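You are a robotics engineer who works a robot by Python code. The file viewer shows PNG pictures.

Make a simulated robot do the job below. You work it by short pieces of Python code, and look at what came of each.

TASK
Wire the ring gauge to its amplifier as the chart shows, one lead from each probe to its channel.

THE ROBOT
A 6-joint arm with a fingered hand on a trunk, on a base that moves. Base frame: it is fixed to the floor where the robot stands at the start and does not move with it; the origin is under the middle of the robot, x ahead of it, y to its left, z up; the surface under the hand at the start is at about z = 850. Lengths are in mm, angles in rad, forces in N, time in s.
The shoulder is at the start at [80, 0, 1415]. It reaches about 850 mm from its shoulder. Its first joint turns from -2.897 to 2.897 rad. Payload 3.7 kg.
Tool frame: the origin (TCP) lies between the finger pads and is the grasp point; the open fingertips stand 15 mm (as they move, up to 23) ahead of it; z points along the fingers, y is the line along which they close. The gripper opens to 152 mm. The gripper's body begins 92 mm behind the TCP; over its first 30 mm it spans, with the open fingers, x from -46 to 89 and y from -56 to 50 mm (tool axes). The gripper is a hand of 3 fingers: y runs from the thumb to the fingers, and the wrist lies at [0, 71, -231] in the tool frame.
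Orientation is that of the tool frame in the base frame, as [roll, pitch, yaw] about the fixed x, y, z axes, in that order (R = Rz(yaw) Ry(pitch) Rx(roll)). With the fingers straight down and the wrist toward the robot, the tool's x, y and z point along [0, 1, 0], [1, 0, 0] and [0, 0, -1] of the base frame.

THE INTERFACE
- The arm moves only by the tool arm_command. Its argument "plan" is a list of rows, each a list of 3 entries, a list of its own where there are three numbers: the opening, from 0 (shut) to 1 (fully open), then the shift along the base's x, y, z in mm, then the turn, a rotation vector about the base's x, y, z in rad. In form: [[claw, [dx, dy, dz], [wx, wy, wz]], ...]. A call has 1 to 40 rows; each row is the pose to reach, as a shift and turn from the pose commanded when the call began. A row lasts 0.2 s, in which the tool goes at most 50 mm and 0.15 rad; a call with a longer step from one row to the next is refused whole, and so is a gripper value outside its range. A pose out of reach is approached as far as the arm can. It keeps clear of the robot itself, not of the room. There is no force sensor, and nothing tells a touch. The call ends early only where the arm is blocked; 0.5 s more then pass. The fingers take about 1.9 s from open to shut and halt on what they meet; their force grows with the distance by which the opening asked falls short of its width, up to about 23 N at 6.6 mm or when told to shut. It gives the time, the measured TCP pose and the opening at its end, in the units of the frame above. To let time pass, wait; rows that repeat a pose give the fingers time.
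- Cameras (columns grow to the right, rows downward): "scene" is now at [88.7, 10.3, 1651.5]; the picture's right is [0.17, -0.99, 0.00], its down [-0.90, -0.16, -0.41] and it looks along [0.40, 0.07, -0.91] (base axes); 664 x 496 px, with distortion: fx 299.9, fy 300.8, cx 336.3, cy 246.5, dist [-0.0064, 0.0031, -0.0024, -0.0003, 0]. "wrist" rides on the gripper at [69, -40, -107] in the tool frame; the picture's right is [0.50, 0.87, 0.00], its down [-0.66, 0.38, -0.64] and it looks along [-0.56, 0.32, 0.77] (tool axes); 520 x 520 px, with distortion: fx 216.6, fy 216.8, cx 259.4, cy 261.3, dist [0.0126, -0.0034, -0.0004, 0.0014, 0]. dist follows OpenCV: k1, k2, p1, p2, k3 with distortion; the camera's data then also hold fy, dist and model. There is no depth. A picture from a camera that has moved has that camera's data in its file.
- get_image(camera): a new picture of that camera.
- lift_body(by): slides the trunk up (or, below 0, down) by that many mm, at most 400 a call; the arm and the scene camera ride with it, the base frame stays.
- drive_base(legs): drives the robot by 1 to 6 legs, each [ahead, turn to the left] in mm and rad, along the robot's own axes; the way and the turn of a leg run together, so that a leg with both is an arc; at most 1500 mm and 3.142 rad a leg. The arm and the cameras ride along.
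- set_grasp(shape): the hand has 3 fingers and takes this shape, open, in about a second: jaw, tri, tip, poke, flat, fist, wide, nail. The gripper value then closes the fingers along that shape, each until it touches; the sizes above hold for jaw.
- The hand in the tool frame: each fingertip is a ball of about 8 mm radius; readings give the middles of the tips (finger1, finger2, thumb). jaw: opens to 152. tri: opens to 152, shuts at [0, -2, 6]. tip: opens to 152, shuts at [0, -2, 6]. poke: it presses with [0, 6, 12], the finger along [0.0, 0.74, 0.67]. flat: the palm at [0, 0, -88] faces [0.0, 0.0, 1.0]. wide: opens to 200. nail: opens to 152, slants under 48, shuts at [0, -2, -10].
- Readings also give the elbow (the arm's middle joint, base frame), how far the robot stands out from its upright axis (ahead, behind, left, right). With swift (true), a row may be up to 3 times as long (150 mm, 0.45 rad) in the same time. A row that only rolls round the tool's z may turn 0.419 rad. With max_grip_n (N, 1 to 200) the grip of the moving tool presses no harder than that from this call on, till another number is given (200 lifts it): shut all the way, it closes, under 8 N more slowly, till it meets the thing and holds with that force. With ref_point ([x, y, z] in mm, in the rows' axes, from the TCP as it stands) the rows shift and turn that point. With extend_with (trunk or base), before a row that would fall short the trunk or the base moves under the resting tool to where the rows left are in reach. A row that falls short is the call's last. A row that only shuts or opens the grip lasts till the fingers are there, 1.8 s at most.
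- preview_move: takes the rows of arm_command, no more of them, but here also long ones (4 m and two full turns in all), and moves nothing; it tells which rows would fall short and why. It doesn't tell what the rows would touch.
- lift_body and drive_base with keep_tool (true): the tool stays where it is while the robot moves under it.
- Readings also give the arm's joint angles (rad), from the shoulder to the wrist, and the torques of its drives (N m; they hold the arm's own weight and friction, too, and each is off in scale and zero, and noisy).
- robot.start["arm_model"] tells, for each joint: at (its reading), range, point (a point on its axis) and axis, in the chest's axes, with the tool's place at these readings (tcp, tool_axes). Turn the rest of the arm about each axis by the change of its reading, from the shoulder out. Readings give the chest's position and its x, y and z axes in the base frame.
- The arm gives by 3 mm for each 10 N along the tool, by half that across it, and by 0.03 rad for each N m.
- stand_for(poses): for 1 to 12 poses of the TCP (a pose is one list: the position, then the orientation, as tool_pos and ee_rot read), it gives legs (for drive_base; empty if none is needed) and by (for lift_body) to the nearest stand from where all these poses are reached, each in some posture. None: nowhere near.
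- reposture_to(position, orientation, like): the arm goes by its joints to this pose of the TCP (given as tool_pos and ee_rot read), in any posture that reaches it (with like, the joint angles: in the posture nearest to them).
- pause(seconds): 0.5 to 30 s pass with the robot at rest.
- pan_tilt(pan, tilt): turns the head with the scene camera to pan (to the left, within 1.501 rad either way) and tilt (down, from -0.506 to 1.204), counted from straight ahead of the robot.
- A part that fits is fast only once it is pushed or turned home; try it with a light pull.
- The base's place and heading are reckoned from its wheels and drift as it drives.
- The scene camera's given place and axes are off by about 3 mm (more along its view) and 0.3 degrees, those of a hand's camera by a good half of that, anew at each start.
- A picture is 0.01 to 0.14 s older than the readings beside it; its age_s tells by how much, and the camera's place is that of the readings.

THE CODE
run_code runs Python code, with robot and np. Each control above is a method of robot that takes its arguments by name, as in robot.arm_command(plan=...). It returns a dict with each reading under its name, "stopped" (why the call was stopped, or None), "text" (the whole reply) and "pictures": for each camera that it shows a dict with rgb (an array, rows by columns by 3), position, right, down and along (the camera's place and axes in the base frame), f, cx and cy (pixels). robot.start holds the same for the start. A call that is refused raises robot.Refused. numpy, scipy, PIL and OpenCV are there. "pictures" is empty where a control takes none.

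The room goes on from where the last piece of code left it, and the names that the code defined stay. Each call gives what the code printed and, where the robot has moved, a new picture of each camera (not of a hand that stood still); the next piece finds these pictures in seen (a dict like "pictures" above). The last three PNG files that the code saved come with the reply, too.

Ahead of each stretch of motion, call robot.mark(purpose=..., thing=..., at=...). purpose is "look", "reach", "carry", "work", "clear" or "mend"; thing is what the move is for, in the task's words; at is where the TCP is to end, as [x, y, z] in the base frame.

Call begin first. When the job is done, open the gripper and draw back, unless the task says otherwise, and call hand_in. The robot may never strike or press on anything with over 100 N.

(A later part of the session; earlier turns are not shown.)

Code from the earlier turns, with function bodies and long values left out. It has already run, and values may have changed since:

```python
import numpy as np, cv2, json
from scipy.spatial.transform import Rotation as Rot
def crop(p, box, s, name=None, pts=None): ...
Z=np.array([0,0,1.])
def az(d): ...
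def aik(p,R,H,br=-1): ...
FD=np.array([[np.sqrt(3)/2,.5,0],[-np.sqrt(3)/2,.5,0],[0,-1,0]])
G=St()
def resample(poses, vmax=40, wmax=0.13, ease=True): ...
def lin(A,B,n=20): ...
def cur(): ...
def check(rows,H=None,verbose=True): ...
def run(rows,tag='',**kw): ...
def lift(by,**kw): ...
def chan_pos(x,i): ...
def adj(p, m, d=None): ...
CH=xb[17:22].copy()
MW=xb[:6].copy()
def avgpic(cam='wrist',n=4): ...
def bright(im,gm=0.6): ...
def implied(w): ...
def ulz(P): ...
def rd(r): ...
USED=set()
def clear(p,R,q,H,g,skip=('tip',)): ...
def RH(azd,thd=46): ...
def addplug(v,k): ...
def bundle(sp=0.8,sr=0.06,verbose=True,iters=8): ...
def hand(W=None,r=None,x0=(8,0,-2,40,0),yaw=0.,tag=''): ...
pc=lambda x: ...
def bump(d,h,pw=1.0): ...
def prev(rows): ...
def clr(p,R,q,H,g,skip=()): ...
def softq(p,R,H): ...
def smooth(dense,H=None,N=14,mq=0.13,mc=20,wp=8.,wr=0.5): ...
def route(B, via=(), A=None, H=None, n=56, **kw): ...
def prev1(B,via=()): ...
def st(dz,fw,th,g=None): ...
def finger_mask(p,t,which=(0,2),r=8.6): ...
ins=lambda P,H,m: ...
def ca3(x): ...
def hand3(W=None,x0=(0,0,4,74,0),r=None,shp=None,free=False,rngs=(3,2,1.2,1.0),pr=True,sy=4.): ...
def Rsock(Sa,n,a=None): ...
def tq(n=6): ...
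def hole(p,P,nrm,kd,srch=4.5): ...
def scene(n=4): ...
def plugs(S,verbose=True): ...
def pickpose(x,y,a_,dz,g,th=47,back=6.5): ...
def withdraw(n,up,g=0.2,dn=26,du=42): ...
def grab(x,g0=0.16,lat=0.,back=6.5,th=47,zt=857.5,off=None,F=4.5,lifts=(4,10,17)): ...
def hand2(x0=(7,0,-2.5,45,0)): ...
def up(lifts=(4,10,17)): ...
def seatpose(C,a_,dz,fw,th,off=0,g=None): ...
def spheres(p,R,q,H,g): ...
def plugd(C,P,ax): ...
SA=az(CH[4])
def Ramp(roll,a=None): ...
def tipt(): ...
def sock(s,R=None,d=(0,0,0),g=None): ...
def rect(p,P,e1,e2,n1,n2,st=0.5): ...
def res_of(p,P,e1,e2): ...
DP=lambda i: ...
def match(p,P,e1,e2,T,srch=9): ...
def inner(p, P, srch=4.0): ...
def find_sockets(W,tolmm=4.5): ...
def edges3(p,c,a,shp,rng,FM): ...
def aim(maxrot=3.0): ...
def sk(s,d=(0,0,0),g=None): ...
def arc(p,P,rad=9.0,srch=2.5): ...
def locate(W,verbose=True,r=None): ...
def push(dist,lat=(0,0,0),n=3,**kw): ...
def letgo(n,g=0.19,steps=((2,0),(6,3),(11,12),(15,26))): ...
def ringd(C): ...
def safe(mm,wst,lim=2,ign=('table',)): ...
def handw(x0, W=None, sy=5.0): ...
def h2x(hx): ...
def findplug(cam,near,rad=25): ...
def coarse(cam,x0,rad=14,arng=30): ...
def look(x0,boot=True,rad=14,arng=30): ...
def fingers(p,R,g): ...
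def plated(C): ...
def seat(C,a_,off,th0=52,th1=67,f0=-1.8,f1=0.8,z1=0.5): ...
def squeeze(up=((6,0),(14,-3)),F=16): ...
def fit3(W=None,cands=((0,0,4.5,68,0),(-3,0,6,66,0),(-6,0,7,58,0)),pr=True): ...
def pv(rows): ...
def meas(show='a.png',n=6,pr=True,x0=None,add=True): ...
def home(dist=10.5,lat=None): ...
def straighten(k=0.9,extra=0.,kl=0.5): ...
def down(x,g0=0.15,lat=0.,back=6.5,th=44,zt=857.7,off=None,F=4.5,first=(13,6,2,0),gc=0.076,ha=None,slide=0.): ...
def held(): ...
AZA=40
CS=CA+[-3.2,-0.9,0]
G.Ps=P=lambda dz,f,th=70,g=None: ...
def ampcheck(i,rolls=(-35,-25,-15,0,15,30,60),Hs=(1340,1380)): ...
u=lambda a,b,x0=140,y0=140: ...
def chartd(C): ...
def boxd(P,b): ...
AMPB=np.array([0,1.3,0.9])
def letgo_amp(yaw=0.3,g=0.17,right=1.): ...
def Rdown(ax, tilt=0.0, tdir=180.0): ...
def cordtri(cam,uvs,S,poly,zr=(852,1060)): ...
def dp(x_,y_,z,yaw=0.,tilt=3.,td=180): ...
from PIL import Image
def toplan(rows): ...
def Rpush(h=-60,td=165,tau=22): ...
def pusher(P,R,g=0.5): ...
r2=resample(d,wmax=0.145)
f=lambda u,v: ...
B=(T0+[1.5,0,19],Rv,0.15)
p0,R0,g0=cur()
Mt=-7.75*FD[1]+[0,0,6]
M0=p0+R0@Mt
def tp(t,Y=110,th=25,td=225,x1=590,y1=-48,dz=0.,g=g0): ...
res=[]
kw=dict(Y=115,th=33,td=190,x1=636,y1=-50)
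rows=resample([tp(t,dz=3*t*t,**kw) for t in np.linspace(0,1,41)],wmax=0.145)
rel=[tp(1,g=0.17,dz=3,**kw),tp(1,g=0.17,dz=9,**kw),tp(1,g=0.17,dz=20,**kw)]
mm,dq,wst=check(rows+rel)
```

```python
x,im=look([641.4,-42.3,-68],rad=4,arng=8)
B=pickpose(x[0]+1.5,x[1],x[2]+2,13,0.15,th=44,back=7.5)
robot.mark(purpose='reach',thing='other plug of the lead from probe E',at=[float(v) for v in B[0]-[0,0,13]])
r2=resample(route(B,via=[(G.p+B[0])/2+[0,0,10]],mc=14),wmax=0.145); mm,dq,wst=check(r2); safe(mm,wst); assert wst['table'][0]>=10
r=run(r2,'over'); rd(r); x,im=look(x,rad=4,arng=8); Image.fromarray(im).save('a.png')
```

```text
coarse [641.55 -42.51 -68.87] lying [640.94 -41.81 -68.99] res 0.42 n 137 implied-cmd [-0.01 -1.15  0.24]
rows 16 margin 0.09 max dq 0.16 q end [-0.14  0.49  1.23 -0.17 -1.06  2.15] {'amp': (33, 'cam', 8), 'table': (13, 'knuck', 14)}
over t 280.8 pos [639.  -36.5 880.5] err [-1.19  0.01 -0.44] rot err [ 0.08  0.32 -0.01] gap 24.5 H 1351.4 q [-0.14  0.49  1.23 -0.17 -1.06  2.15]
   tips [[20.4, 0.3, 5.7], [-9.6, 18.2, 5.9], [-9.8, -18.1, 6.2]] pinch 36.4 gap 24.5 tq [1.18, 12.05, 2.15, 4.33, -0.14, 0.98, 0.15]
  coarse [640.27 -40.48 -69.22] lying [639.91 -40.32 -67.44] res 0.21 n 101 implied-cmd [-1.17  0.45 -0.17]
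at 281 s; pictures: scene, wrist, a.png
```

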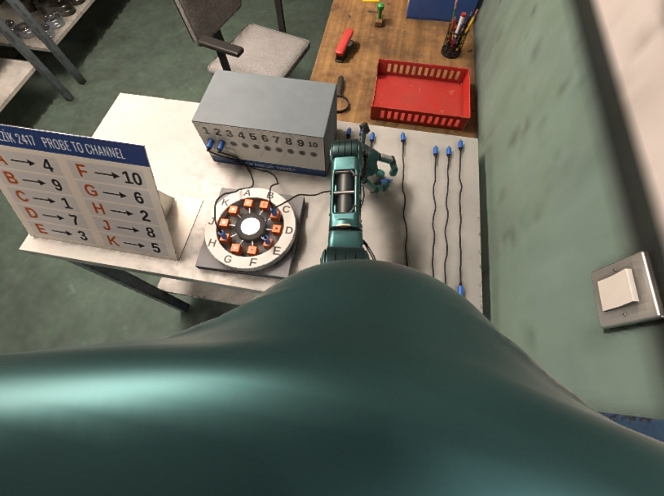

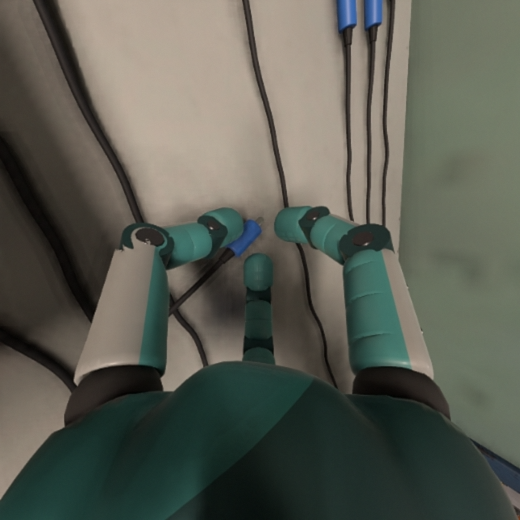

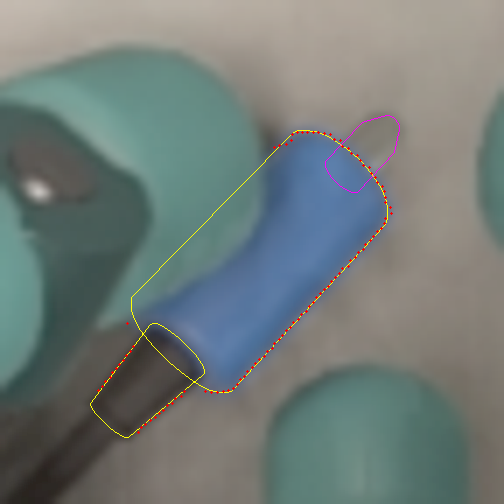

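```python
def pinch(x,back=7.5,th=43,ha=None,first=(6,2,0),**kw):
    down(x,g0=G.g,back=back,th=th,ha=ha,first=first,**kw); hx,im0=handw(h2x([back+2,0,-2.5,th,0]),W=G.Wp); Image.fromarray(im0).save('a.png')
    if G.delta<-4.8: raise RuntimeError('pinch too high')
    up((4,10,17)); hx,im=handw(G.x3); Image.fromarray(cv2.resize(np.hstack([im0,im]),None,fx=.6,fy=.6,interpolation=cv2.INTER_AREA)).save('a.png'); held()
OFFS=np.array([-2.0,-0.3,-0.4])
def tocorner(via,H=1399,what=''):
    B=seatpose(CS,AZA,18,-2,52,OFFS); robot.mark(purpose='carry',thing=what,at=[float(v) for v in B[0]])
    if abs(H-G.H)>15: lift(round(H-G.H))
    rows=resample(route(B,via=via),wmax=0.14); mm,dq,wst=check(rows); safe(mm,wst); assert pv(rows)
    r=run(rows,'to corner'); rd(r); hx,im=handw(G.x3); Image.fromarray(im).save('b.png'); print(implied(G.W)[0]-G.p); held()
def doseat(what=''):
    robot.mark(purpose='work',thing=what+': set it firmly in the fingers',at=[float(v) for v in seatpose(CS,AZA,0,0.8,69)[0]])
    r=seat(CS,AZA,OFFS,f0=-1.8,f1=0.8,z1=-0.7,th1=69); x,im=fit3(); Image.fromarray(im).save('a.png'); t=ulz(r['fingertips']); ez=r['tool_pos'][2]-G.p[2]
    if ez>1.3 or x[0]<-3 or t[0,0]<12.5: raise RuntimeError('not seated')
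    r=squeeze(F=19); G.TL=[np.array(r['fingertips'])]; x,im2=hand3(x0=G.x3); Image.fromarray(cv2.resize(np.hstack([im,im2]),None,fx=.6,fy=.6,interpolation=cv2.INTER_AREA)).save('a.png')
pinch(x)
tocorner([(615,0,1000),(610,90,1040)],what='other plug of the lead from probe E')
```

```text
pinch t 282.8 pos [637.5 -34.1 869.3] err [-1.29  1.18  1.23] rot err [ 0.16 -0.16 -0.02] gap 17.5 H 1351.4 q [-0.14  0.49  1.19 -0.16 -1.02  2.17]
   tips [[10.8, 0.1, 3.1], [-7.8, 13.3, 5.0], [-7.2, -12.2, 4.1]] pinch 25.6 gap 17.5 tq [1.22, 10.24, 1.95, 3.93, 0.01, 0.27, 0.15]
   tips [[10.8, 0.1, 3.1], [-8.5, 14.3, 5.7], [-7.2, -12.2, 4.1]] pinch 26.6 gap 16.3 tq [1.4, 10.3, 2.26, 3.11, 0.02, 0.4, 0.27]
  x3 [-10.72   0.68  10.32  41.45  -1.38] res 0.17 n 49/46 tipdist [16.42 13.72 13.42] delta -2.7 back 8.9 pin [13.13 -0.09 27.06]
lift t 284.5 pos [637.7 -36.1 883.3] err [-1.09 -0.82 -1.77] rot err [ 0.14  0.18 -0.04] gap 16.4 H 1351.4 q [-0.14  0.49  1.25 -0.15 -1.08  2.16]
   tips [[12.1, 0.5, 3.9], [-8.5, 14.3, 5.7], [-8.3, -12.9, 5.7]] pinch 27.1 gap 16.4 tq [0.26, 11.31, 2.01, 4.58, -0.37, 0.9, 0.07]
  x3 [-11.58   0.49  10.93  41.47  -1.27] res 0.15 n 54/49 tipdist [17.25 14.   13.5 ] delta -2.3 back 8.8 pin [12.72 -0.23 27.47]
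lift None [-1.99 -0.12 -2.87] 1397.6 [-0.14  0.49  1.26 -0.15 -1.09  2.16]
rows 16 margin 0.05 max dq 0.15 q end [ 0.03  0.56  1.46  0.83 -1.96  0.39] {'amp': (18, 'knuck', 15)}
every row is in reach
to corner t 289.4 pos [ 624.7  136.  1037.8] err [-0.62  1.61 -0.79] rot err [-0.07  0.38 -0.2 ] gap 14.9 H 1397.6 q [ 0.03  0.56  1.46  0.83 -1.96  0.39]
   tips [[12.1, 0.5, 3.9], [-7.6, 13.0, 5.8], [-6.8, -13.2, 5.8]] pinch 26.1 gap 14.9 tq [1.24, 10.82, 1.97, 4.32, 1.16, 0.43, 0.06]
  x3 [-11.65  -0.05  11.01  37.68   0.08] res 0.25 n 53/31 tipdist [16.18 13.26 13.49] delta -2.9 back 7.6 pin [14.08 -0.   25.87]
[-1.78 -0.66 -1.04]
at 289 s; pictures: scene, wrist, a.png, b.png
```

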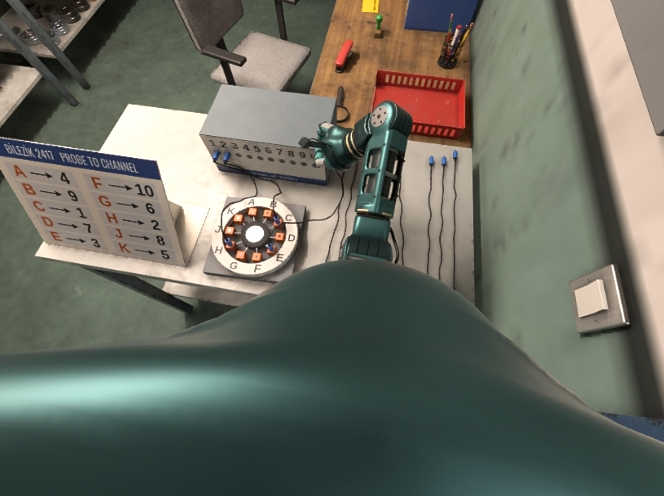

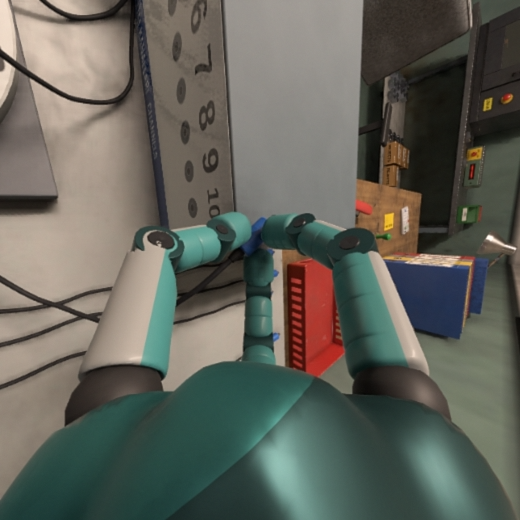

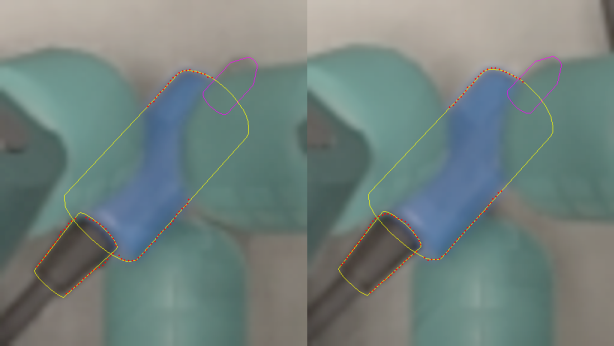

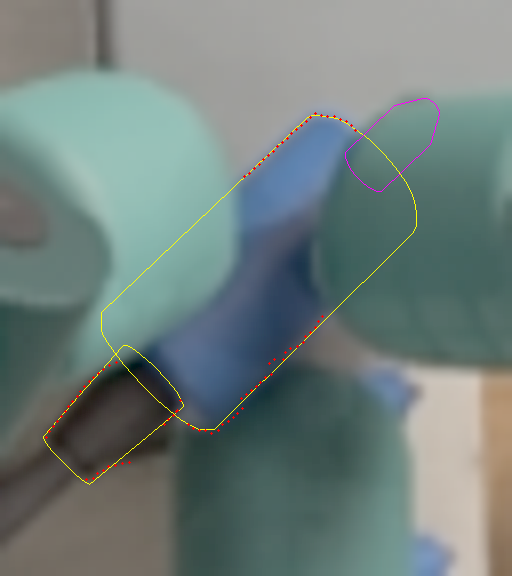

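```python
doseat('other plug of the lead from probe E')
ampcheck(2,rolls=(-35,-28,-20,-12),Hs=(1340,1370,1397))
S=scene(); crop(S,(170,80,480,300),4,'s.png')
```

```text
touch t 290.3 pos [ 623.8  135.1 1029.2] err [-1.54  0.69 -0.18] rot err [ 0.02  0.05 -0.05] gap 14.7 H 1399.2 q [ 0.04  0.54  1.45  0.83 -1.92  0.36]
press t 291.7 pos [ 623.9  133.3 1018.1] err [-1.33 -1.02 -1.29] rot err [-0.07  0.24  0.03] gap 14.0 H 1399.1 q [ 0.1   0.41  1.42  0.97 -1.71  0.08]
   tips [[16.0, 0.3, 6.4], [-7.6, 13.0, 5.8], [-7.1, -12.5, 6.0]] pinch 25.5 gap 14.0 tq [0.68, 10.12, 1.85, 4.1, 1.04, 0.58, 0.22]
  x3 [  0.86  -0.09   4.03  66.47 -12.04] res 0.26 n 70/53 tipdist [13.79 14.28 14.76] pin tip [10.82 -5.42 28.89] 
squeeze t 293.9 pos [ 620.5  132.5 1032.4] err [-2.44  0.11 -1.69] rot err [-0.18  0.19  0.1 ] gap 14.1 H 1399.1 q [ 0.1   0.41  1.48  0.98 -1.74  0.12]
   tips [[14.1, 0.6, 5.1], [-6.3, 9.7, 3.5], [-6.3, -10.2, 5.1]] pinch 20.0 gap 14.1 tq [1.2, 10.93, 2.61, 3.66, 1.28, 0.56, 0.04]
  x3 [ 2.21 -1.1   1.39 72.9  -7.52] res 0.22 n 54/53 tipdist [11.82 12.47 12.31] pin tip [ 8.88 -4.1  27.69] 
roll -35 | g0.00 nb 9.5 panel 2.9 | g0.16 nb 10.8 panel 0.7 m [0.08, -0.12, -0.27] q [-0.74 -0.92  1.77] {'chart': (1, 'wrist')}
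roll -28 | g0.00 nb 10.3 panel 2.9 | g0.16 nb 12.6 panel 0.7 m [0.18, -0.02, -0.17] q [-0.65 -0.91  1.73] {'chart': (11, 'wrist')}
roll -20 | g0.00 nb 6.7 panel 2.9 | g0.16 nb 8.9 panel 0.7 m [0.29, 0.14, -0.06] q [-0.57 -0.87  1.73] {'chart': (22, 'wrist')}
roll -12 | g0.00 nb 3.1 panel 2.9 | g0.16 nb 5.0 panel 0.7 m [0.39, 0.24, 0.09] q [-0.49 -0.81  1.75] {}
at 294 s; pictures: scene, wrist, a.png, s.png
```

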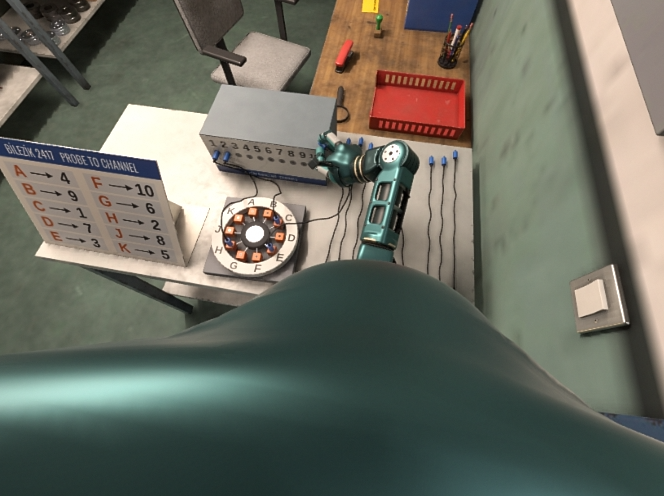

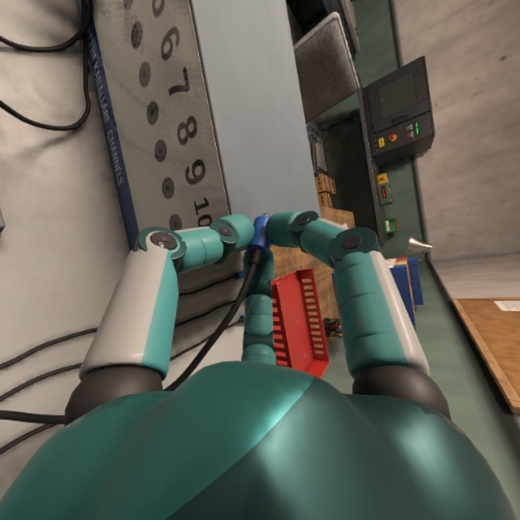

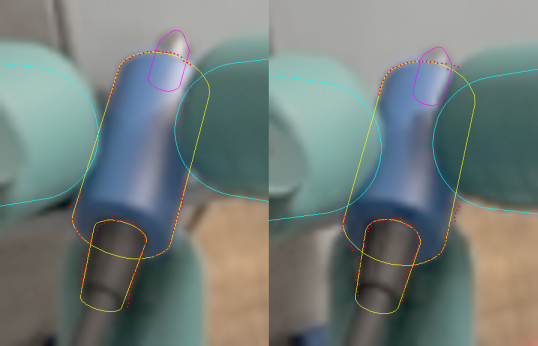

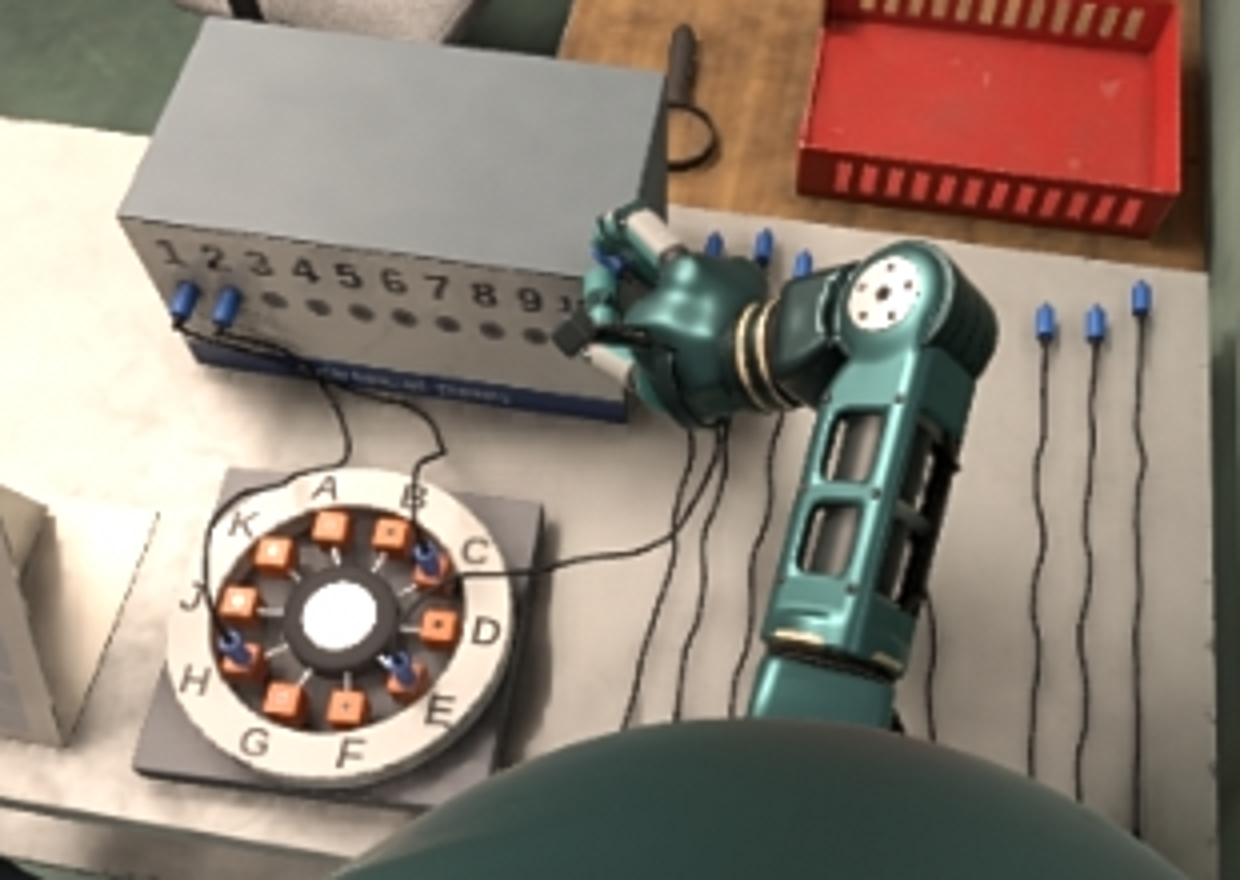

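```python
def toamp(i,roll,via,H=None,s=9):
    G.S=chan_pos(CH,i); G.Sa=SA; G.Rs=Ramp(roll); B=sock(s,d=AMPB); dH=0 if H is None or abs(H-G.H)<12 else round(H-G.H)
    Bh=(B[0]-[0,0,dH],B[1],B[2]); rows=resample(route(Bh,via=via),wmax=0.14); mm,dq,wst=check(rows); safe(mm,wst,ign=('table','amp')); assert wst['amp'][0]>=2 and pv(rows)
    if dH: mm,dq,wst=check([B],H=G.H+dH); safe(mm,wst)
    robot.mark(purpose='carry',thing='plug to channel %d'%(i+1),at=[float(v) for v in B[0]])
    r=run(rows,'to ch')
    if dH: lift(dH)
    rd(G.r); G.TL=G.TL[-1:]; e=meas(); S=scene(); crop(S,(170,80,480,300),4,'s.png'); return e
print(AMPB)
e=toamp(2,-20,[(598,200,1100),(575,330,1110),(578,385,1045)],H=1345)
```

```text
[0.  1.3 0.9]
rows 11 margin 0.13 max dq 0.29 q end [-0.94  0.64  0.91 -0.58 -0.9   1.75] {'amp': (22, 'knuck', 0), 'chart': (10, 'flange', 10), 'c1': (23, 'knuck', 10), 'c0': (38, 'fing', 10)}
every row is in reach
rows 1 margin 0.38 max dq 0.00 q end [-0.94  0.64  0.91 -0.58 -0.9   1.75] {'amp': (24, 'knuck', 0), 'chart': (20, 'wrist', 0), 'table': (57, 'fing', 0), 'plate': (41, 'fing', 0), 'ring': (31, 'palm', 0), 'c1': (9, 'knuck', 0), 'c0': (34, 'knuck', 0)}
to ch t 296.7 pos [ 585.6  392.1 1000.5] err [-2.45  1.56  0.82] rot err [0.17 0.04 0.07] gap 13.3 H 1399.1 q [-0.94  0.64  0.92 -0.58 -0.91  1.75]
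lift None [-1.85  0.16  0.12] 1346.4 [-0.94  0.64  0.91 -0.58 -0.9   1.75]
   tips [[14.1, 0.6, 5.1], [-6.3, 10.5, 4.0], [-6.3, -10.2, 5.1]] pinch 20.7 gap 13.3 tq [0.81, 13.01, 2.01, 4.63, -0.69, 1.0, 0.11]
  x3 [ 1.92 -0.77  2.46 77.1  -4.93] res 0.31 n 51/54 tipdist [12.18 12.87 12.4 ] pin tip [ 7.25 -2.84 29.27] 
  locate c2 d5 c5 d6 c6 d7 c7 d8 c8 arc 0 sd [0.44 0.22 0.25] res 1.2 tool-cmd [-3.14  1.17 -0.14]
  tip-socket [-11.27   0.37  -0.62] axis off 5.0 deg [ 1.   -0.07 -0.05]
at 298 s; pictures: scene, wrist, a.png, s.png
```

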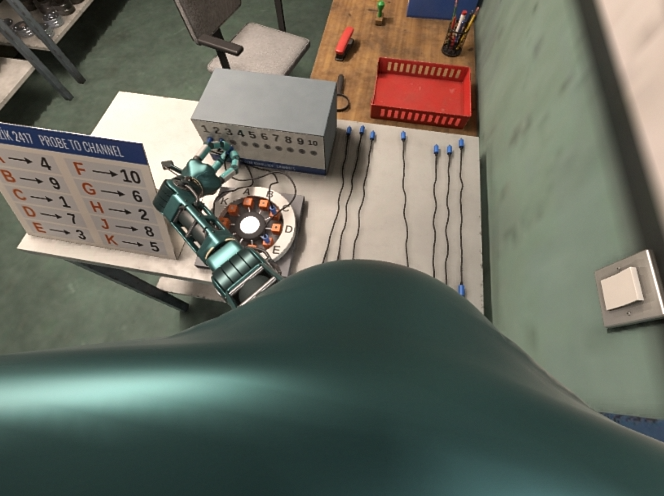

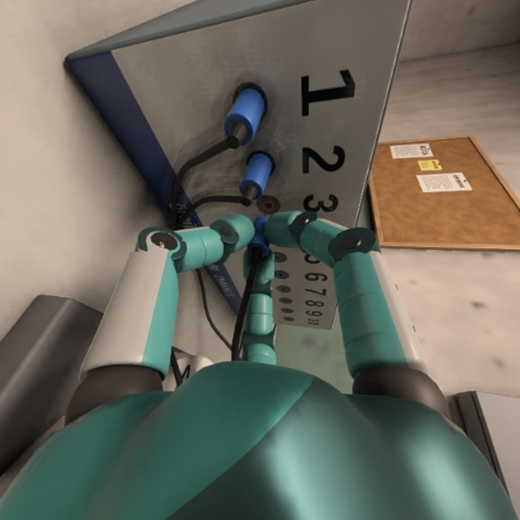

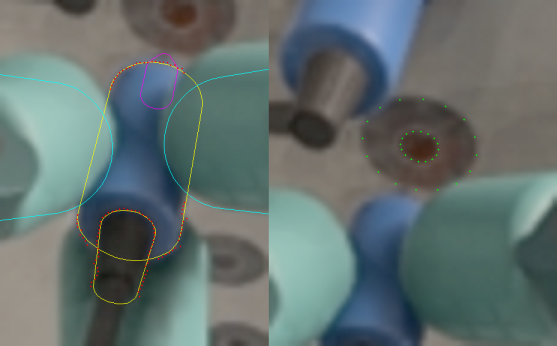

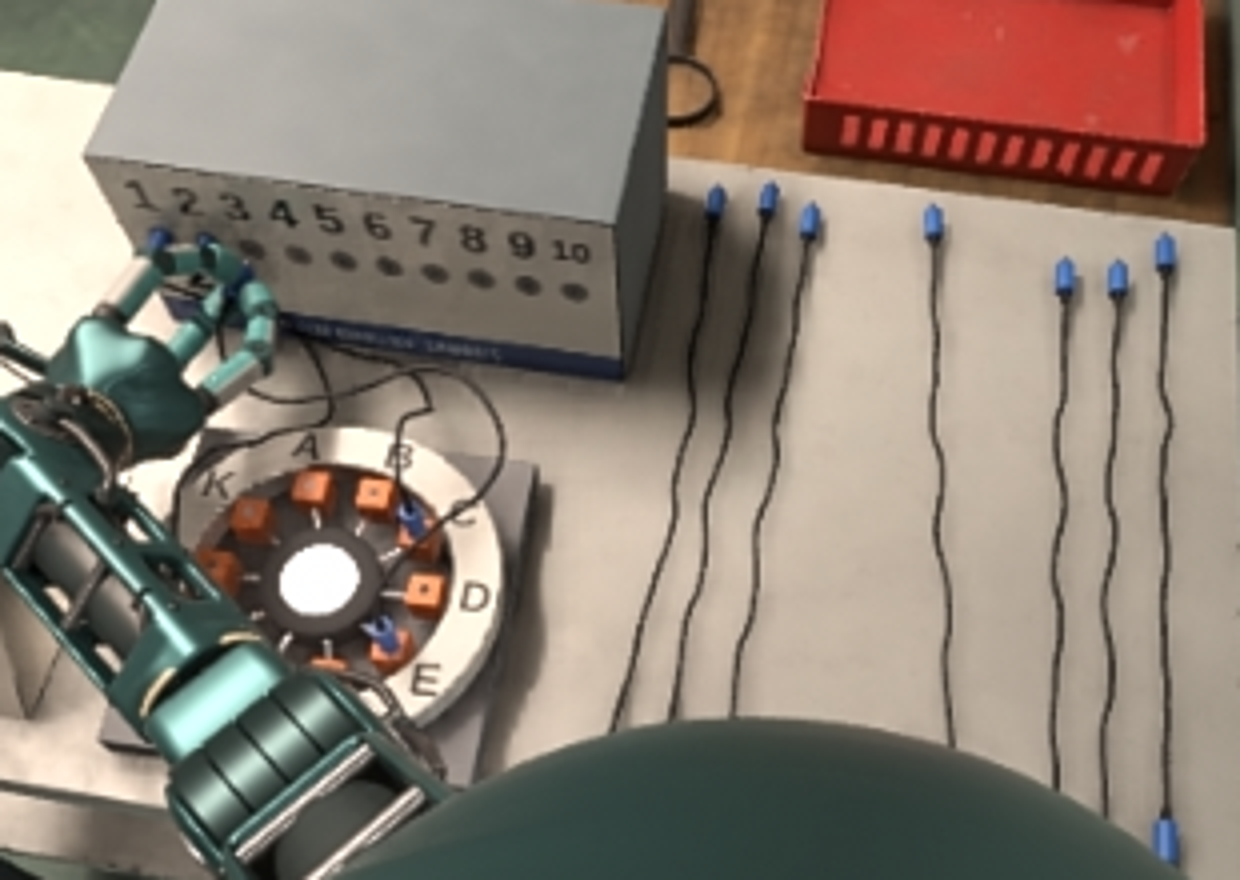

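```python
def start(d=(0,0,0),steps=(4,1.5,0.3,-1.5,-4),what=''):
    aim(); rows=[sk(s,d) for s in steps]
    if np.degrees(np.linalg.norm(Rot.from_matrix(G.Rs@G.R.T).as_rotvec()))>2.5: m_=lin(cur(),sk(6,d),2); rows=[m_[1],m_[2]]+rows
    mm,dq,wst=check(rows+[sk(-9,d)]); safe(mm,wst,lim=0,ign=('table','amp'))
    robot.mark(purpose='work',thing=what,at=[float(v) for v in sk(-9,d)[0]])
    r=run(rows,'in'); rd(r); return meas()
e=start(AMPB,what='plug into channel 3')
```

```text
rows 8 margin 0.33 max dq 0.03 q end [-0.9   0.65  0.85 -0.58 -0.8   1.7 ] {'amp': (5, 'knuck', 7), 'chart': (25, 'wrist', 0), 'table': (56, 'fing', 1), 'plate': (41, 'fing', 0), 'ring': (26, 'palm', 1), 'c1': (6, 'knuck', 6), 'p7': (58, 'wrist', 1), 'c0': (28, 'fing', 7)}
in t 299.9 pos [598.2 391.4 946.8] err [-5.03  1.4   0.69] rot err [-0.12 -0.1  -0.14] gap 13.3 H 1346.3 q [-0.91  0.63  0.89 -0.58 -0.82  1.71]
   tips [[14.1, 0.6, 5.1], [-6.3, 10.5, 4.0], [-6.3, -10.2, 5.1]] pinch 20.7 gap 13.3 tq [3.91, 13.24, 1.77, 4.8, -0.83, 0.88, 0.01]
  x3 [ 1.58 -0.81  2.57 77.7  -6.86] res 0.26 n 47/54 tipdist [12.54 12.73 12.22] pin tip [ 6.67 -3.69 29.35] 
  locate d5 d6 c6 d7 c7 d8 c8 arc 11 sd [0.43 0.28 0.29] res 7.1 tool-cmd [-4.79  0.43  0.12]
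  tip-socket [2.37 1.08 0.39] axis off 2.0 deg [ 1.    0.01 -0.03]
at 300 s; pictures: scene, wrist, a.png
```

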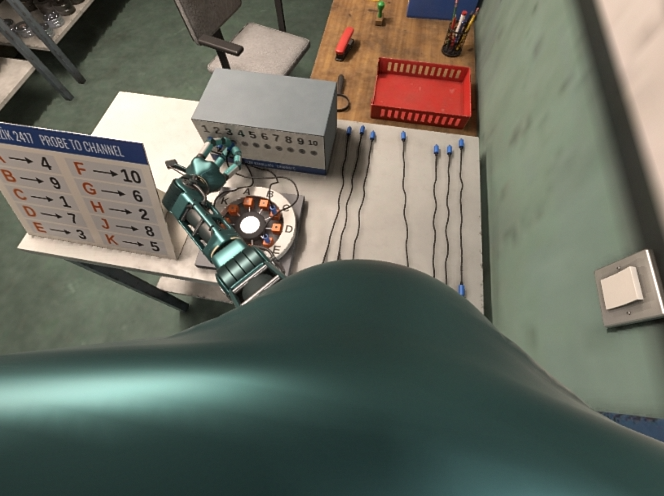

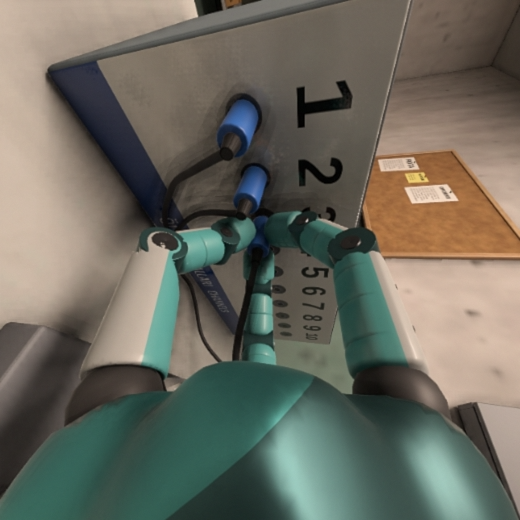

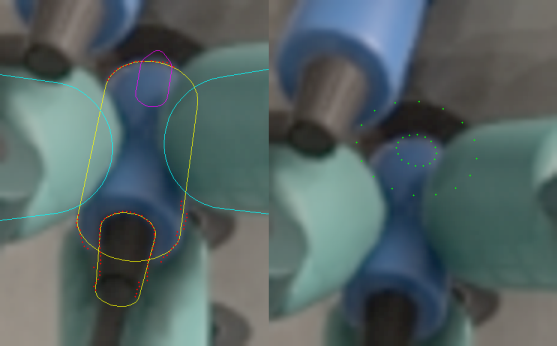

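```python
ok=home(10.3,lat=(0,0,-0.3)); print(ok)
```

```text
push t 301.2 pos [605.8 391.3 945.5] err [-7.73  1.27 -0.31] rot err [-0.12 -0.1  -0.14] gap 13.8 H 1346.8 q [-0.9   0.66  0.83 -0.59 -0.79  1.71]
   tips [[14.1, 0.6, 5.1], [-6.3, 10.5, 4.0], [-5.6, -10.1, 4.8]] pinch 20.6 gap 13.8 tq [7.31, 13.96, 2.13, 5.23, -1.36, 1.51, -0.14]
  x3 [ 1.63 -0.87  2.55 75.17 -8.54] res 0.27 n 35/54 tipdist [12.43 12.54 12.2 ] pin tip [ 7.72 -4.44 28.99] 
  locate d1 d4 d5 d6 d7 c7 d8 c8 arc 0 sd [0.42 0.28 0.25] res 0.6 tool-cmd [-8.75  1.05 -0.53]
  tip-socket [8.69 2.86 0.13] axis off 2.8 deg [ 1.    0.05 -0.01]
  depth 8.7, give 5.6
push t 302.1 pos [605.3 391.4 945.2] err [-0.62  1.39 -0.61] rot err [-0.03 -0.18 -0.01] gap 13.2 H 1347.0 q [-0.91  0.65  0.85 -0.59 -0.8   1.71]
   tips [[14.1, 0.6, 5.1], [-6.3, 10.5, 4.0], [-5.1, -10.2, 4.4]] pinch 20.7 gap 13.2 tq [1.45, 11.8, 1.64, 3.28, -0.17, 0.46, 0.27]
  x3 [ 1.66 -0.9   3.36 74.4  -9.1 ] res 0.24 n 34/55 tipdist [12.37 12.5  12.19] pin tip [ 8.26 -4.83 29.64] 
  locate d1 d4 d5 d6 c6 d7 c7 d8 c8 arc 0 sd [0.43 0.27 0.26] res 0.9 tool-cmd [-1.9   0.77 -0.64]
  tip-socket [8.72 3.   0.42] axis off 3.6 deg [1.   0.07 0.01]
  pulled: depth 8.7, give -1.2
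True
at 302 s; pictures: scene, wrist, a.png
```

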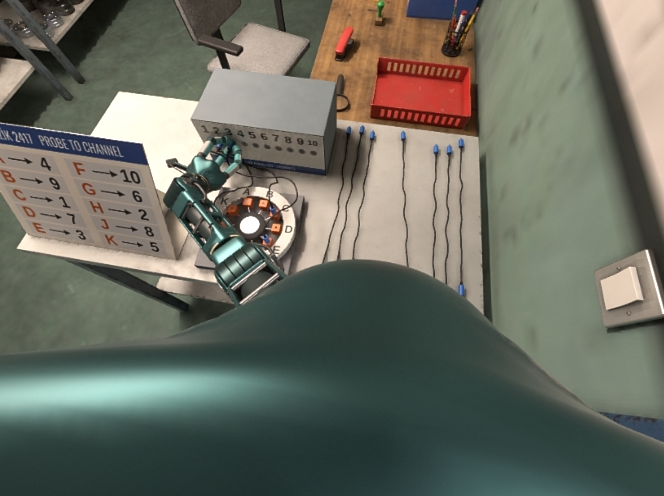

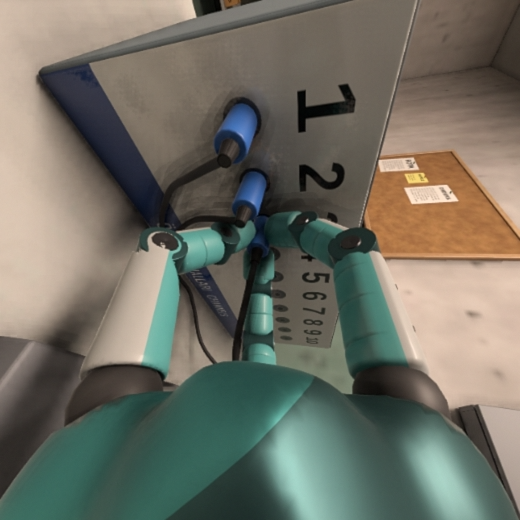

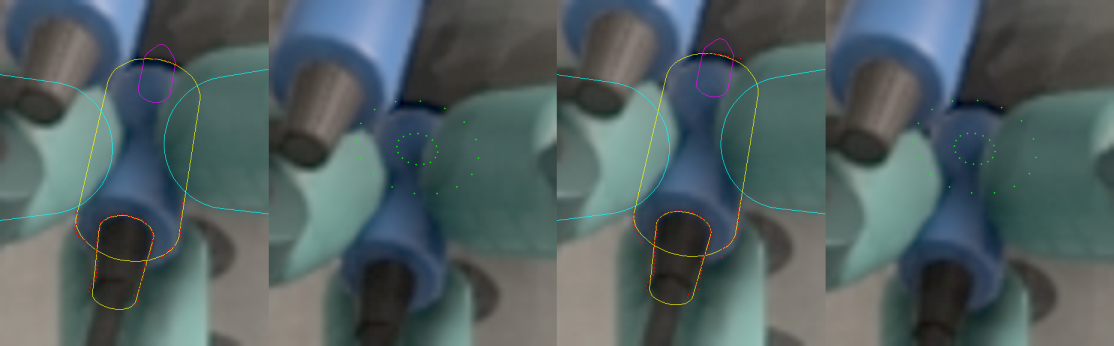

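```python
USED.add(('c',2))
hs=list(range(90,391,15)); print('                ',' '.join('%4d'%((h+180)%360-180) for h in hs))
for H in (1350,1400,1440):
  for x_,y_ in ((335,60),(340,-120),(390,-30),(440,-30),(490,-30),(420,60)):
    o=[]
    for h in hs:
        P_=pickpose(x_,y_,h,0,0.15,th=44); q,m=aik(P_[0],P_[1],H); c=min([v[0] for k,v in clear(P_[0],P_[1],q,H,0.15).items() if k!='table'])
        o.append('   .' if m<0.03 else ('   c' if c<3 else ('   b' if q[1]<-0.36 else '%4.1f'%q[5])))
    print(H,'%4d %4d  '%(x_,y_),' '.join(o))
print()
for H in (1300,1350,1400):
  for x_,y_ in ((802,20),(817,-76),(779,-179),(785,-220),(816,-255),(820,54)):
    o=[]
    for h in (-30,-20,-10,0,10,20):
        P_=pickpose(x_,y_,h,0,0.15,th=44); q,m=aik(P_[0],P_[1],H); c=min([(v[0],k) for k,v in clear(P_[0],P_[1],q,H,0.15).items() if k!='table']); o.append('%d: %.2f %s%d'%(h,m,c[1][0],c[0]))
    print(H,x_,y_,' | '.join(o))
```

```text
90  105  120  135  150  165 -180 -165 -150 -135 -120 -105  -90  -75  -60  -45  -30  -15    0   15   30
1350  335   60      .    .    .    .    .    .    .    .    . -2.8 -2.9    .    .  2.9  2.7    b    b    b    b    b    .
1350  340 -120      .    .    .    .    .    . -2.7 -2.9    .    .  2.9  2.7  2.5    b    b    b    b  0.4    .    .    .
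1350  390  -30      .    .    .    .    .    .    . -2.6 -2.8    .    .  2.9  2.7  2.5  2.2    b    b    b  0.5    .    .
1350  440  -30      .    .    .    .    . -2.2 -2.3 -2.5 -2.8 -3.0    .  2.9  2.7  2.4  2.1  1.7  1.3  0.9  0.6  0.3    .
1350  490  -30      .    .    .    .    .    .    .    . -2.7 -2.9    .  2.9  2.7  2.4  2.1  1.7  1.3  0.9  0.7  0.4    .
1350  420   60      .    .    .    .    .    .    . -2.4 -2.6 -2.8 -3.0    .  2.9  2.7  2.4  2.1  1.7  1.3  0.9  0.6    .
1400  335   60      .    .    .    .    .    .    . -2.3 -2.5 -2.6 -2.8 -3.0    .    .  2.8    b    b    b    b    b    b
1400  340 -120      .    .    .    . -2.2 -2.4 -2.6 -2.7 -2.9    .    .  2.8  2.6    b    b    b    b  0.3  0.0    .    .
1400  390  -30      .    .    .    .    . -2.1 -2.3 -2.5 -2.7 -2.9    .    .  2.8  2.6  2.2    b    b    b  0.4  0.1    .
1400  440  -30      .    . -1.5    .    .    . -2.2 -2.4 -2.6 -2.8    .    .  2.8  2.5  2.1  1.7  1.2  0.8  0.5  0.2    .
1400  490  -30   -1.1    .    .    .    .    .    .    .    . -2.7    .    .  2.8  2.5  2.1  1.7  1.2  0.8  0.5  0.3 -0.0
1400  420   60      .    .    .    . -1.7 -1.9 -2.0 -2.2 -2.4 -2.6 -2.8    .    .  2.8  2.5  2.2  1.7  1.2  0.8  0.5  0.2
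1440  335   60      .    .    .    .    . -1.9 -2.1 -2.2 -2.4 -2.5 -2.7 -2.9    .    .  2.9    b    b    b    b    b -0.0
1440  340 -120      .    . -1.8 -2.0 -2.1 -2.3 -2.5 -2.6 -2.8    .    .  2.9  2.6    b    b    b    b  0.2 -0.1    .    .
1440  390  -30      .    . -1.6 -1.7 -1.9 -2.0 -2.2 -2.4 -2.6 -2.8 -2.9    .  2.9  2.6  2.3    b    b    b  0.3  0.0 -0.2
1440  440  -30   -1.1    .    .    .    .    .    .    . -2.5 -2.7 -2.9    .  2.9  2.6  2.2  1.7  1.1  0.7  0.4  0.1 -0.1
1440  490  -30      .    .    .    .    .    .    .    .    .    . -2.9    .  2.9  2.5  2.1  1.6  1.2  0.8  0.4  0.2 -0.1
1440  420   60      .    . -1.3    .    .    .    .    . -2.3 -2.5 -2.7 -2.9    .  2.9  2.6  2.2  1.7  1.1  0.7  0.4  0.1

1300 802 20 -30: -0.14 a6 | -20: -0.12 a10 | -10: -0.16 a16 | 0: -0.25 a25 | 10: -0.39 a36 | 20: -0.56 b43
1300 817 -76 -30: -0.29 b29 | -20: -0.32 b28 | -10: -0.39 b28 | 0: -0.52 b27 | 10: -0.69 b28 | 20: -0.89 b28
1300 779 -179 -30: -0.13 b67 | -20: -0.20 b66 | -10: -0.32 w62 | 0: -0.48 w37 | 10: -0.68 w13 | 20: -0.90 w-8
1300 785 -220 -30: -0.30 b61 | -20: -0.39 w47 | -10: -0.52 w21 | 0: -0.69 w-4 | 10: -0.90 w-28 | 20: -1.13 w-48
1300 816 -255 -30: -0.69 b30 | -20: -0.78 w12 | -10: -0.92 w-14 | 0: -1.10 w-39 | 10: -1.31 w-48 | 20: -1.54 w-48
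1300 820 54 -30: -0.33 a-22 | -20: -0.30 a-22 | -10: -0.33 a-18 | 0: -0.40 a-9 | 10: -0.53 a2 | 20: -0.70 a14
1350 802 20 -30: -0.35 a6 | -20: -0.33 a10 | -10: -0.37 a16 | 0: -0.46 a25 | 10: -0.59 a36 | 20: -0.76 b43
1350 817 -76 -30: -0.50 b29 | -20: -0.52 b28 | -10: -0.60 b28 | 0: -0.72 b27 | 10: -0.88 b28 | 20: -1.08 b28
1350 779 -179 -30: -0.34 b67 | -20: -0.41 b66 | -10: -0.52 w62 | 0: -0.68 w37 | 10: -0.87 w13 | 20: -1.09 w-8
1350 785 -220 -30: -0.51 b61 | -20: -0.59 w47 | -10: -0.72 w21 | 0: -0.89 w-4 | 10: -1.09 w-28 | 20: -1.31 w-48
1350 816 -255 -30: -0.88 b30 | -20: -0.97 w12 | -10: -1.11 w-14 | 0: -1.28 w-39 | 10: -1.49 w-48 | 20: -1.72 w-48
1350 820 54 -30: -0.54 a-22 | -20: -0.51 a-22 | -10: -0.53 a-18 | 0: -0.61 a-9 | 10: -0.73 a2 | 20: -0.89 a14
1400 802 20 -30: -0.59 a6 | -20: -0.58 a10 | -10: -0.61 a16 | 0: -0.70 a25 | 10: -0.82 a36 | 20: -0.99 b43
1400 817 -76 -30: -0.73 b29 | -20: -0.76 b28 | -10: -0.83 b28 | 0: -0.95 b27 | 10: -1.10 b28 | 20: -1.29 b28
1400 779 -179 -30: -0.58 b67 | -20: -0.65 b66 | -10: -0.76 w62 | 0: -0.91 w37 | 10: -1.10 w13 | 20: -1.31 w-8
1400 785 -220 -30: -0.74 b61 | -20: -0.82 w47 | -10: -0.95 w21 | 0: -1.11 w-4 | 10: -1.30 w-28 | 20: -1.52 w-48
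1400 816 -255 -30: -1.11 b30 | -20: -1.19 w12 | -10: -1.33 w-14 | 0: -1.50 w-39 | 10: -1.70 w-48 | 20: -1.92 w-48
1400 820 54 -30: -0.77 a-22 | -20: -0.74 a-22 | -10: -0.77 a-18 | 0: -0.84 a-9 | 10: -0.96 a2 | 20: -1.11 a14
at 302 s; pictures: none, as the robot has not moved
```

```python
hs=(-75,-60,-45,-30,-15,0,15,30)
for y_ in (60,30,0,-30,-60,-100):
  for x_ in (600,640,680,720,760):
    o=[]
    for h in hs:
        P_=pickpose(x_,y_,h,0,0.15,th=42); best=None
        for H in (1400,1350,1300,1250):
            q,m=aik(P_[0],P_[1],H)
            if m>0.08: best=H; break
        if best is None: o.append('     .   '); continue
        c=min([(v[0],k) for k,v in clear(P_[0],P_[1],q,best,0.15).items() if k!='table']); o.append('%4d/%3d '%(best,min(c[0],99)))
    print('%4d %4d  '%(x_,y_),' '.join(o))
```

```text
600   60   1400/-14  1400/-22  1400/ -7  1400/ 15  1400/ 37  1400/ 57  1400/ 62  1400/ 58 
 640   60   1400/-44  1400/-24  1400/-22  1400/-22  1400/ -3  1400/ 17  1400/ 37  1400/ 54 
 680   60   1300/-52  1350/-46  1400/-33  1400/-22  1400/-22  1400/-15  1400/  5  1350/ 28 
 720   60   1250/-52  1300/-46  1350/-36  1400/-22  1400/-22  1350/-15  1350/  1  1250/ 20 
 760   60        .         .    1300/-36  1300/-22  1300/-22  1300/-15  1250/  1       .   
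 600   30   1400/  3  1400/  5  1400/  3  1400/ 20  1400/ 43  1400/ 65  1400/ 87  1400/ 88 
 640   30   1400/-23  1400/ -7  1400/ -2  1400/ -2  1400/ 10  1400/ 32  1400/ 54  1400/ 76 
 680   30   1350/-38  1400/-23  1400/ -3  1400/ -2  1400/  4  1400/ 15  1400/ 33  1350/ 55 
 720   30   1250/-38  1300/-25  1350/ -6  1400/ -2  1400/  4  1350/ 15  1300/ 31  1250/ 50 
 760   30        .    1250/-25  1300/ -6  1300/ -2  1300/  4  1300/ 15  1250/ 31       .   
 600    0   1400/ 23  1400/ 35  1400/ 31  1400/ 41  1400/ 59  1400/ 81  1400/ 99  1400/ 99 
 640    0   1400/ -1  1400/ 19  1400/ 28  1400/ 28  1400/ 37  1400/ 55  1400/ 77  1400/ 99 
 680    0   1350/ -8  1400/  6  1400/ 27  1400/ 28  1400/ 34  1400/ 45  1400/ 62  1350/ 83 
 720    0   1250/ -8  1350/  5  1350/ 24  1400/ 28  1400/ 34  1350/ 45  1300/ 61  1250/ 80 
 760    0        .    1250/  5  1300/ 24  1300/ 28  1300/ 34  1300/ 45       .         .   
 600  -30   1400/ 48  1400/ 65  1400/ 60  1400/ 66  1400/ 82  1400/ 99  1400/ 99  1400/ 99 
 640  -30   1400/ 26  1400/ 47  1400/ 58  1400/ 58  1400/ 66  1400/ 82  1400/ 99  1400/ 99 
 680  -30   1350/ 22  1400/ 35  1400/ 57  1400/ 58  1400/ 64  1400/ 75  1350/ 92  1300/ 99 
 720  -30   1300/ 21  1350/ 35  1350/ 54  1400/ 58  1400/ 64  1350/ 75  1300/ 91       .   
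 760  -30        .    1250/ 35  1300/ 54  1300/ 58  1300/ 64  1300/ 75       .         .   
 600  -60   1400/ 71  1400/ 91  1400/ 89  1400/ 94  1400/ 99  1400/ 99  1400/ 99  1400/ 97 
 640  -60   1400/ 55  1400/ 75  1400/ 88  1400/ 88  1400/ 95  1400/ 99  1400/ 99  1350/ 97 
 680  -60   1350/ 51  1400/ 65  1400/ 87  1400/ 88  1400/ 94  1400/ 99  1350/ 99  1300/ 97 
 720  -60   1300/ 49  1350/ 65  1350/ 84  1400/ 88  1350/ 94  1350/ 99  1300/ 99       .   
 760  -60        .    1250/ 65  1300/ 84  1300/ 85  1300/ 83  1250/ 83       .         .   
 600 -100   1400/ 99  1400/ 99  1400/ 99  1400/ 99  1400/ 99  1400/ 99  1400/ 83  1400/ 57 
 640 -100   1400/ 94  1400/ 99  1400/ 99  1400/ 99  1400/ 99  1400/ 99  1400/ 83  1350/ 57 
 680 -100   1350/ 90  1400/ 99  1400/ 99  1400/ 99  1400/ 99  1400/ 99  1350/ 83  1250/ 57 
 720 -100   1300/ 87  1350/ 99  1350/ 99  1350/ 99  1350/ 99  1300/ 99  1250/ 83       .   
 760 -100        .    1250/ 75  1300/ 88  1300/ 85  1300/ 83  1250/ 83       .         .
at 302 s; pictures: none, as the robot has not moved
```

```python
w=letgo_amp(); mm,dq,wst=check(w)
robot.mark(purpose='clear',thing='plug in channel 3',at=[float(v) for v in w[-1][0]+[0,0,93]])
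assert mm>0.05 and wst['chart'][0]>15
r=run(w,'let go'); W=avgpic(); Image.fromarray(bright(crop(W,(0,0,520,520),1.6),0.7)).save('w.png')
B=pickpose(325,17,170,22,0.15,th=44); A_=(G.p+[0,0,93],G.R,G.g); mm,dq,wst=check([A_],H=G.H+93)
d=route(B,via=[(500,220,1090),(420,80,1040),B[0]+[5,0,50]],A=A_,H=G.H+93); rows=resample(d,wmax=0.145); mm,dq,wst=check(rows,H=G.H+93)
print(np.array([np.r_[k[0],aik(k[0],k[1],G.H+93)[0]] for k in rows]).round(2)[::2])
```

```text
rows 6 margin 0.34 max dq 0.26 q end [-0.81  0.37  1.54 -0.13 -1.05  1.07] {'amp': (7, 'knuck', 0), 'chart': (30, 'wrist', 0), 'table': (52, 'fing', 1), 'plate': (35, 'fing', 3), 'ring': (25, 'palm', 2), 'c1': (7, 'knuck', 0), 'p7': (45, 'flange', 3), 'c0': (29, 'fing', 0), 'c2': (8, 'knuck', 0)}
let go t 303.9 pos [573.2 367.7 996.5] err [-2.72 -0.31 -1.31] rot err [0.09 0.19 0.1 ] gap 26.8 H 1347.0 q [-0.81  0.36  1.55 -0.13 -1.06  1.06]
rows 1 margin 0.96 max dq 0.00 q end [-0.81  0.37  1.54 -0.13 -1.05  1.07] {'chart': (16, 'cam', 0)}
rows 25 margin -0.01 max dq 0.21 q end [-0.13  0.31  1.23 -0.51 -2.01 -2.13] {'chart': (26, 'cam', 0), 'table': (22, 'knuck', 24)}
[[ 570.97  357.7  1090.65   -0.8     0.34    1.59   -0.14   -1.09    0.99]
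 [ 550.76  316.34 1089.91   -0.75    0.21    1.78   -0.15   -1.22    0.68]
 [ 529.85  274.77 1088.98   -0.67    0.1     1.96   -0.16   -1.35    0.35]
 [ 508.14  232.89 1087.83   -0.57    0.01    2.11   -0.17   -1.47   -0.01]
 [ 485.69  189.3  1083.64   -0.45   -0.06    2.25   -0.17   -1.58   -0.39]
 [ 462.57  142.69 1069.38   -0.29   -0.11    2.33   -0.17   -1.66   -0.79]
 [ 437.93   99.52 1048.36   -0.16   -0.12    2.37   -0.19   -1.72   -1.18]
 [ 409.87   66.41 1024.35   -0.08   -0.12    2.37   -0.24   -1.79   -1.52]
 [ 373.97   37.24  991.47   -0.06   -0.12    2.32   -0.32   -1.84   -1.8 ]
 [ 345.15   18.35  956.26   -0.08   -0.08    2.17   -0.42   -1.9    -1.99]
 [ 334.52   14.86  926.62   -0.13    0.04    1.9    -0.5    -1.98   -2.1 ]
 [ 330.69   15.64  901.84   -0.14    0.2     1.51   -0.52   -2.02   -2.14]
 [ 329.69   16.17  889.94   -0.13    0.31    1.23   -0.51   -2.01   -2.13]]
at 304 s; pictures: scene, wrist, w.png
```

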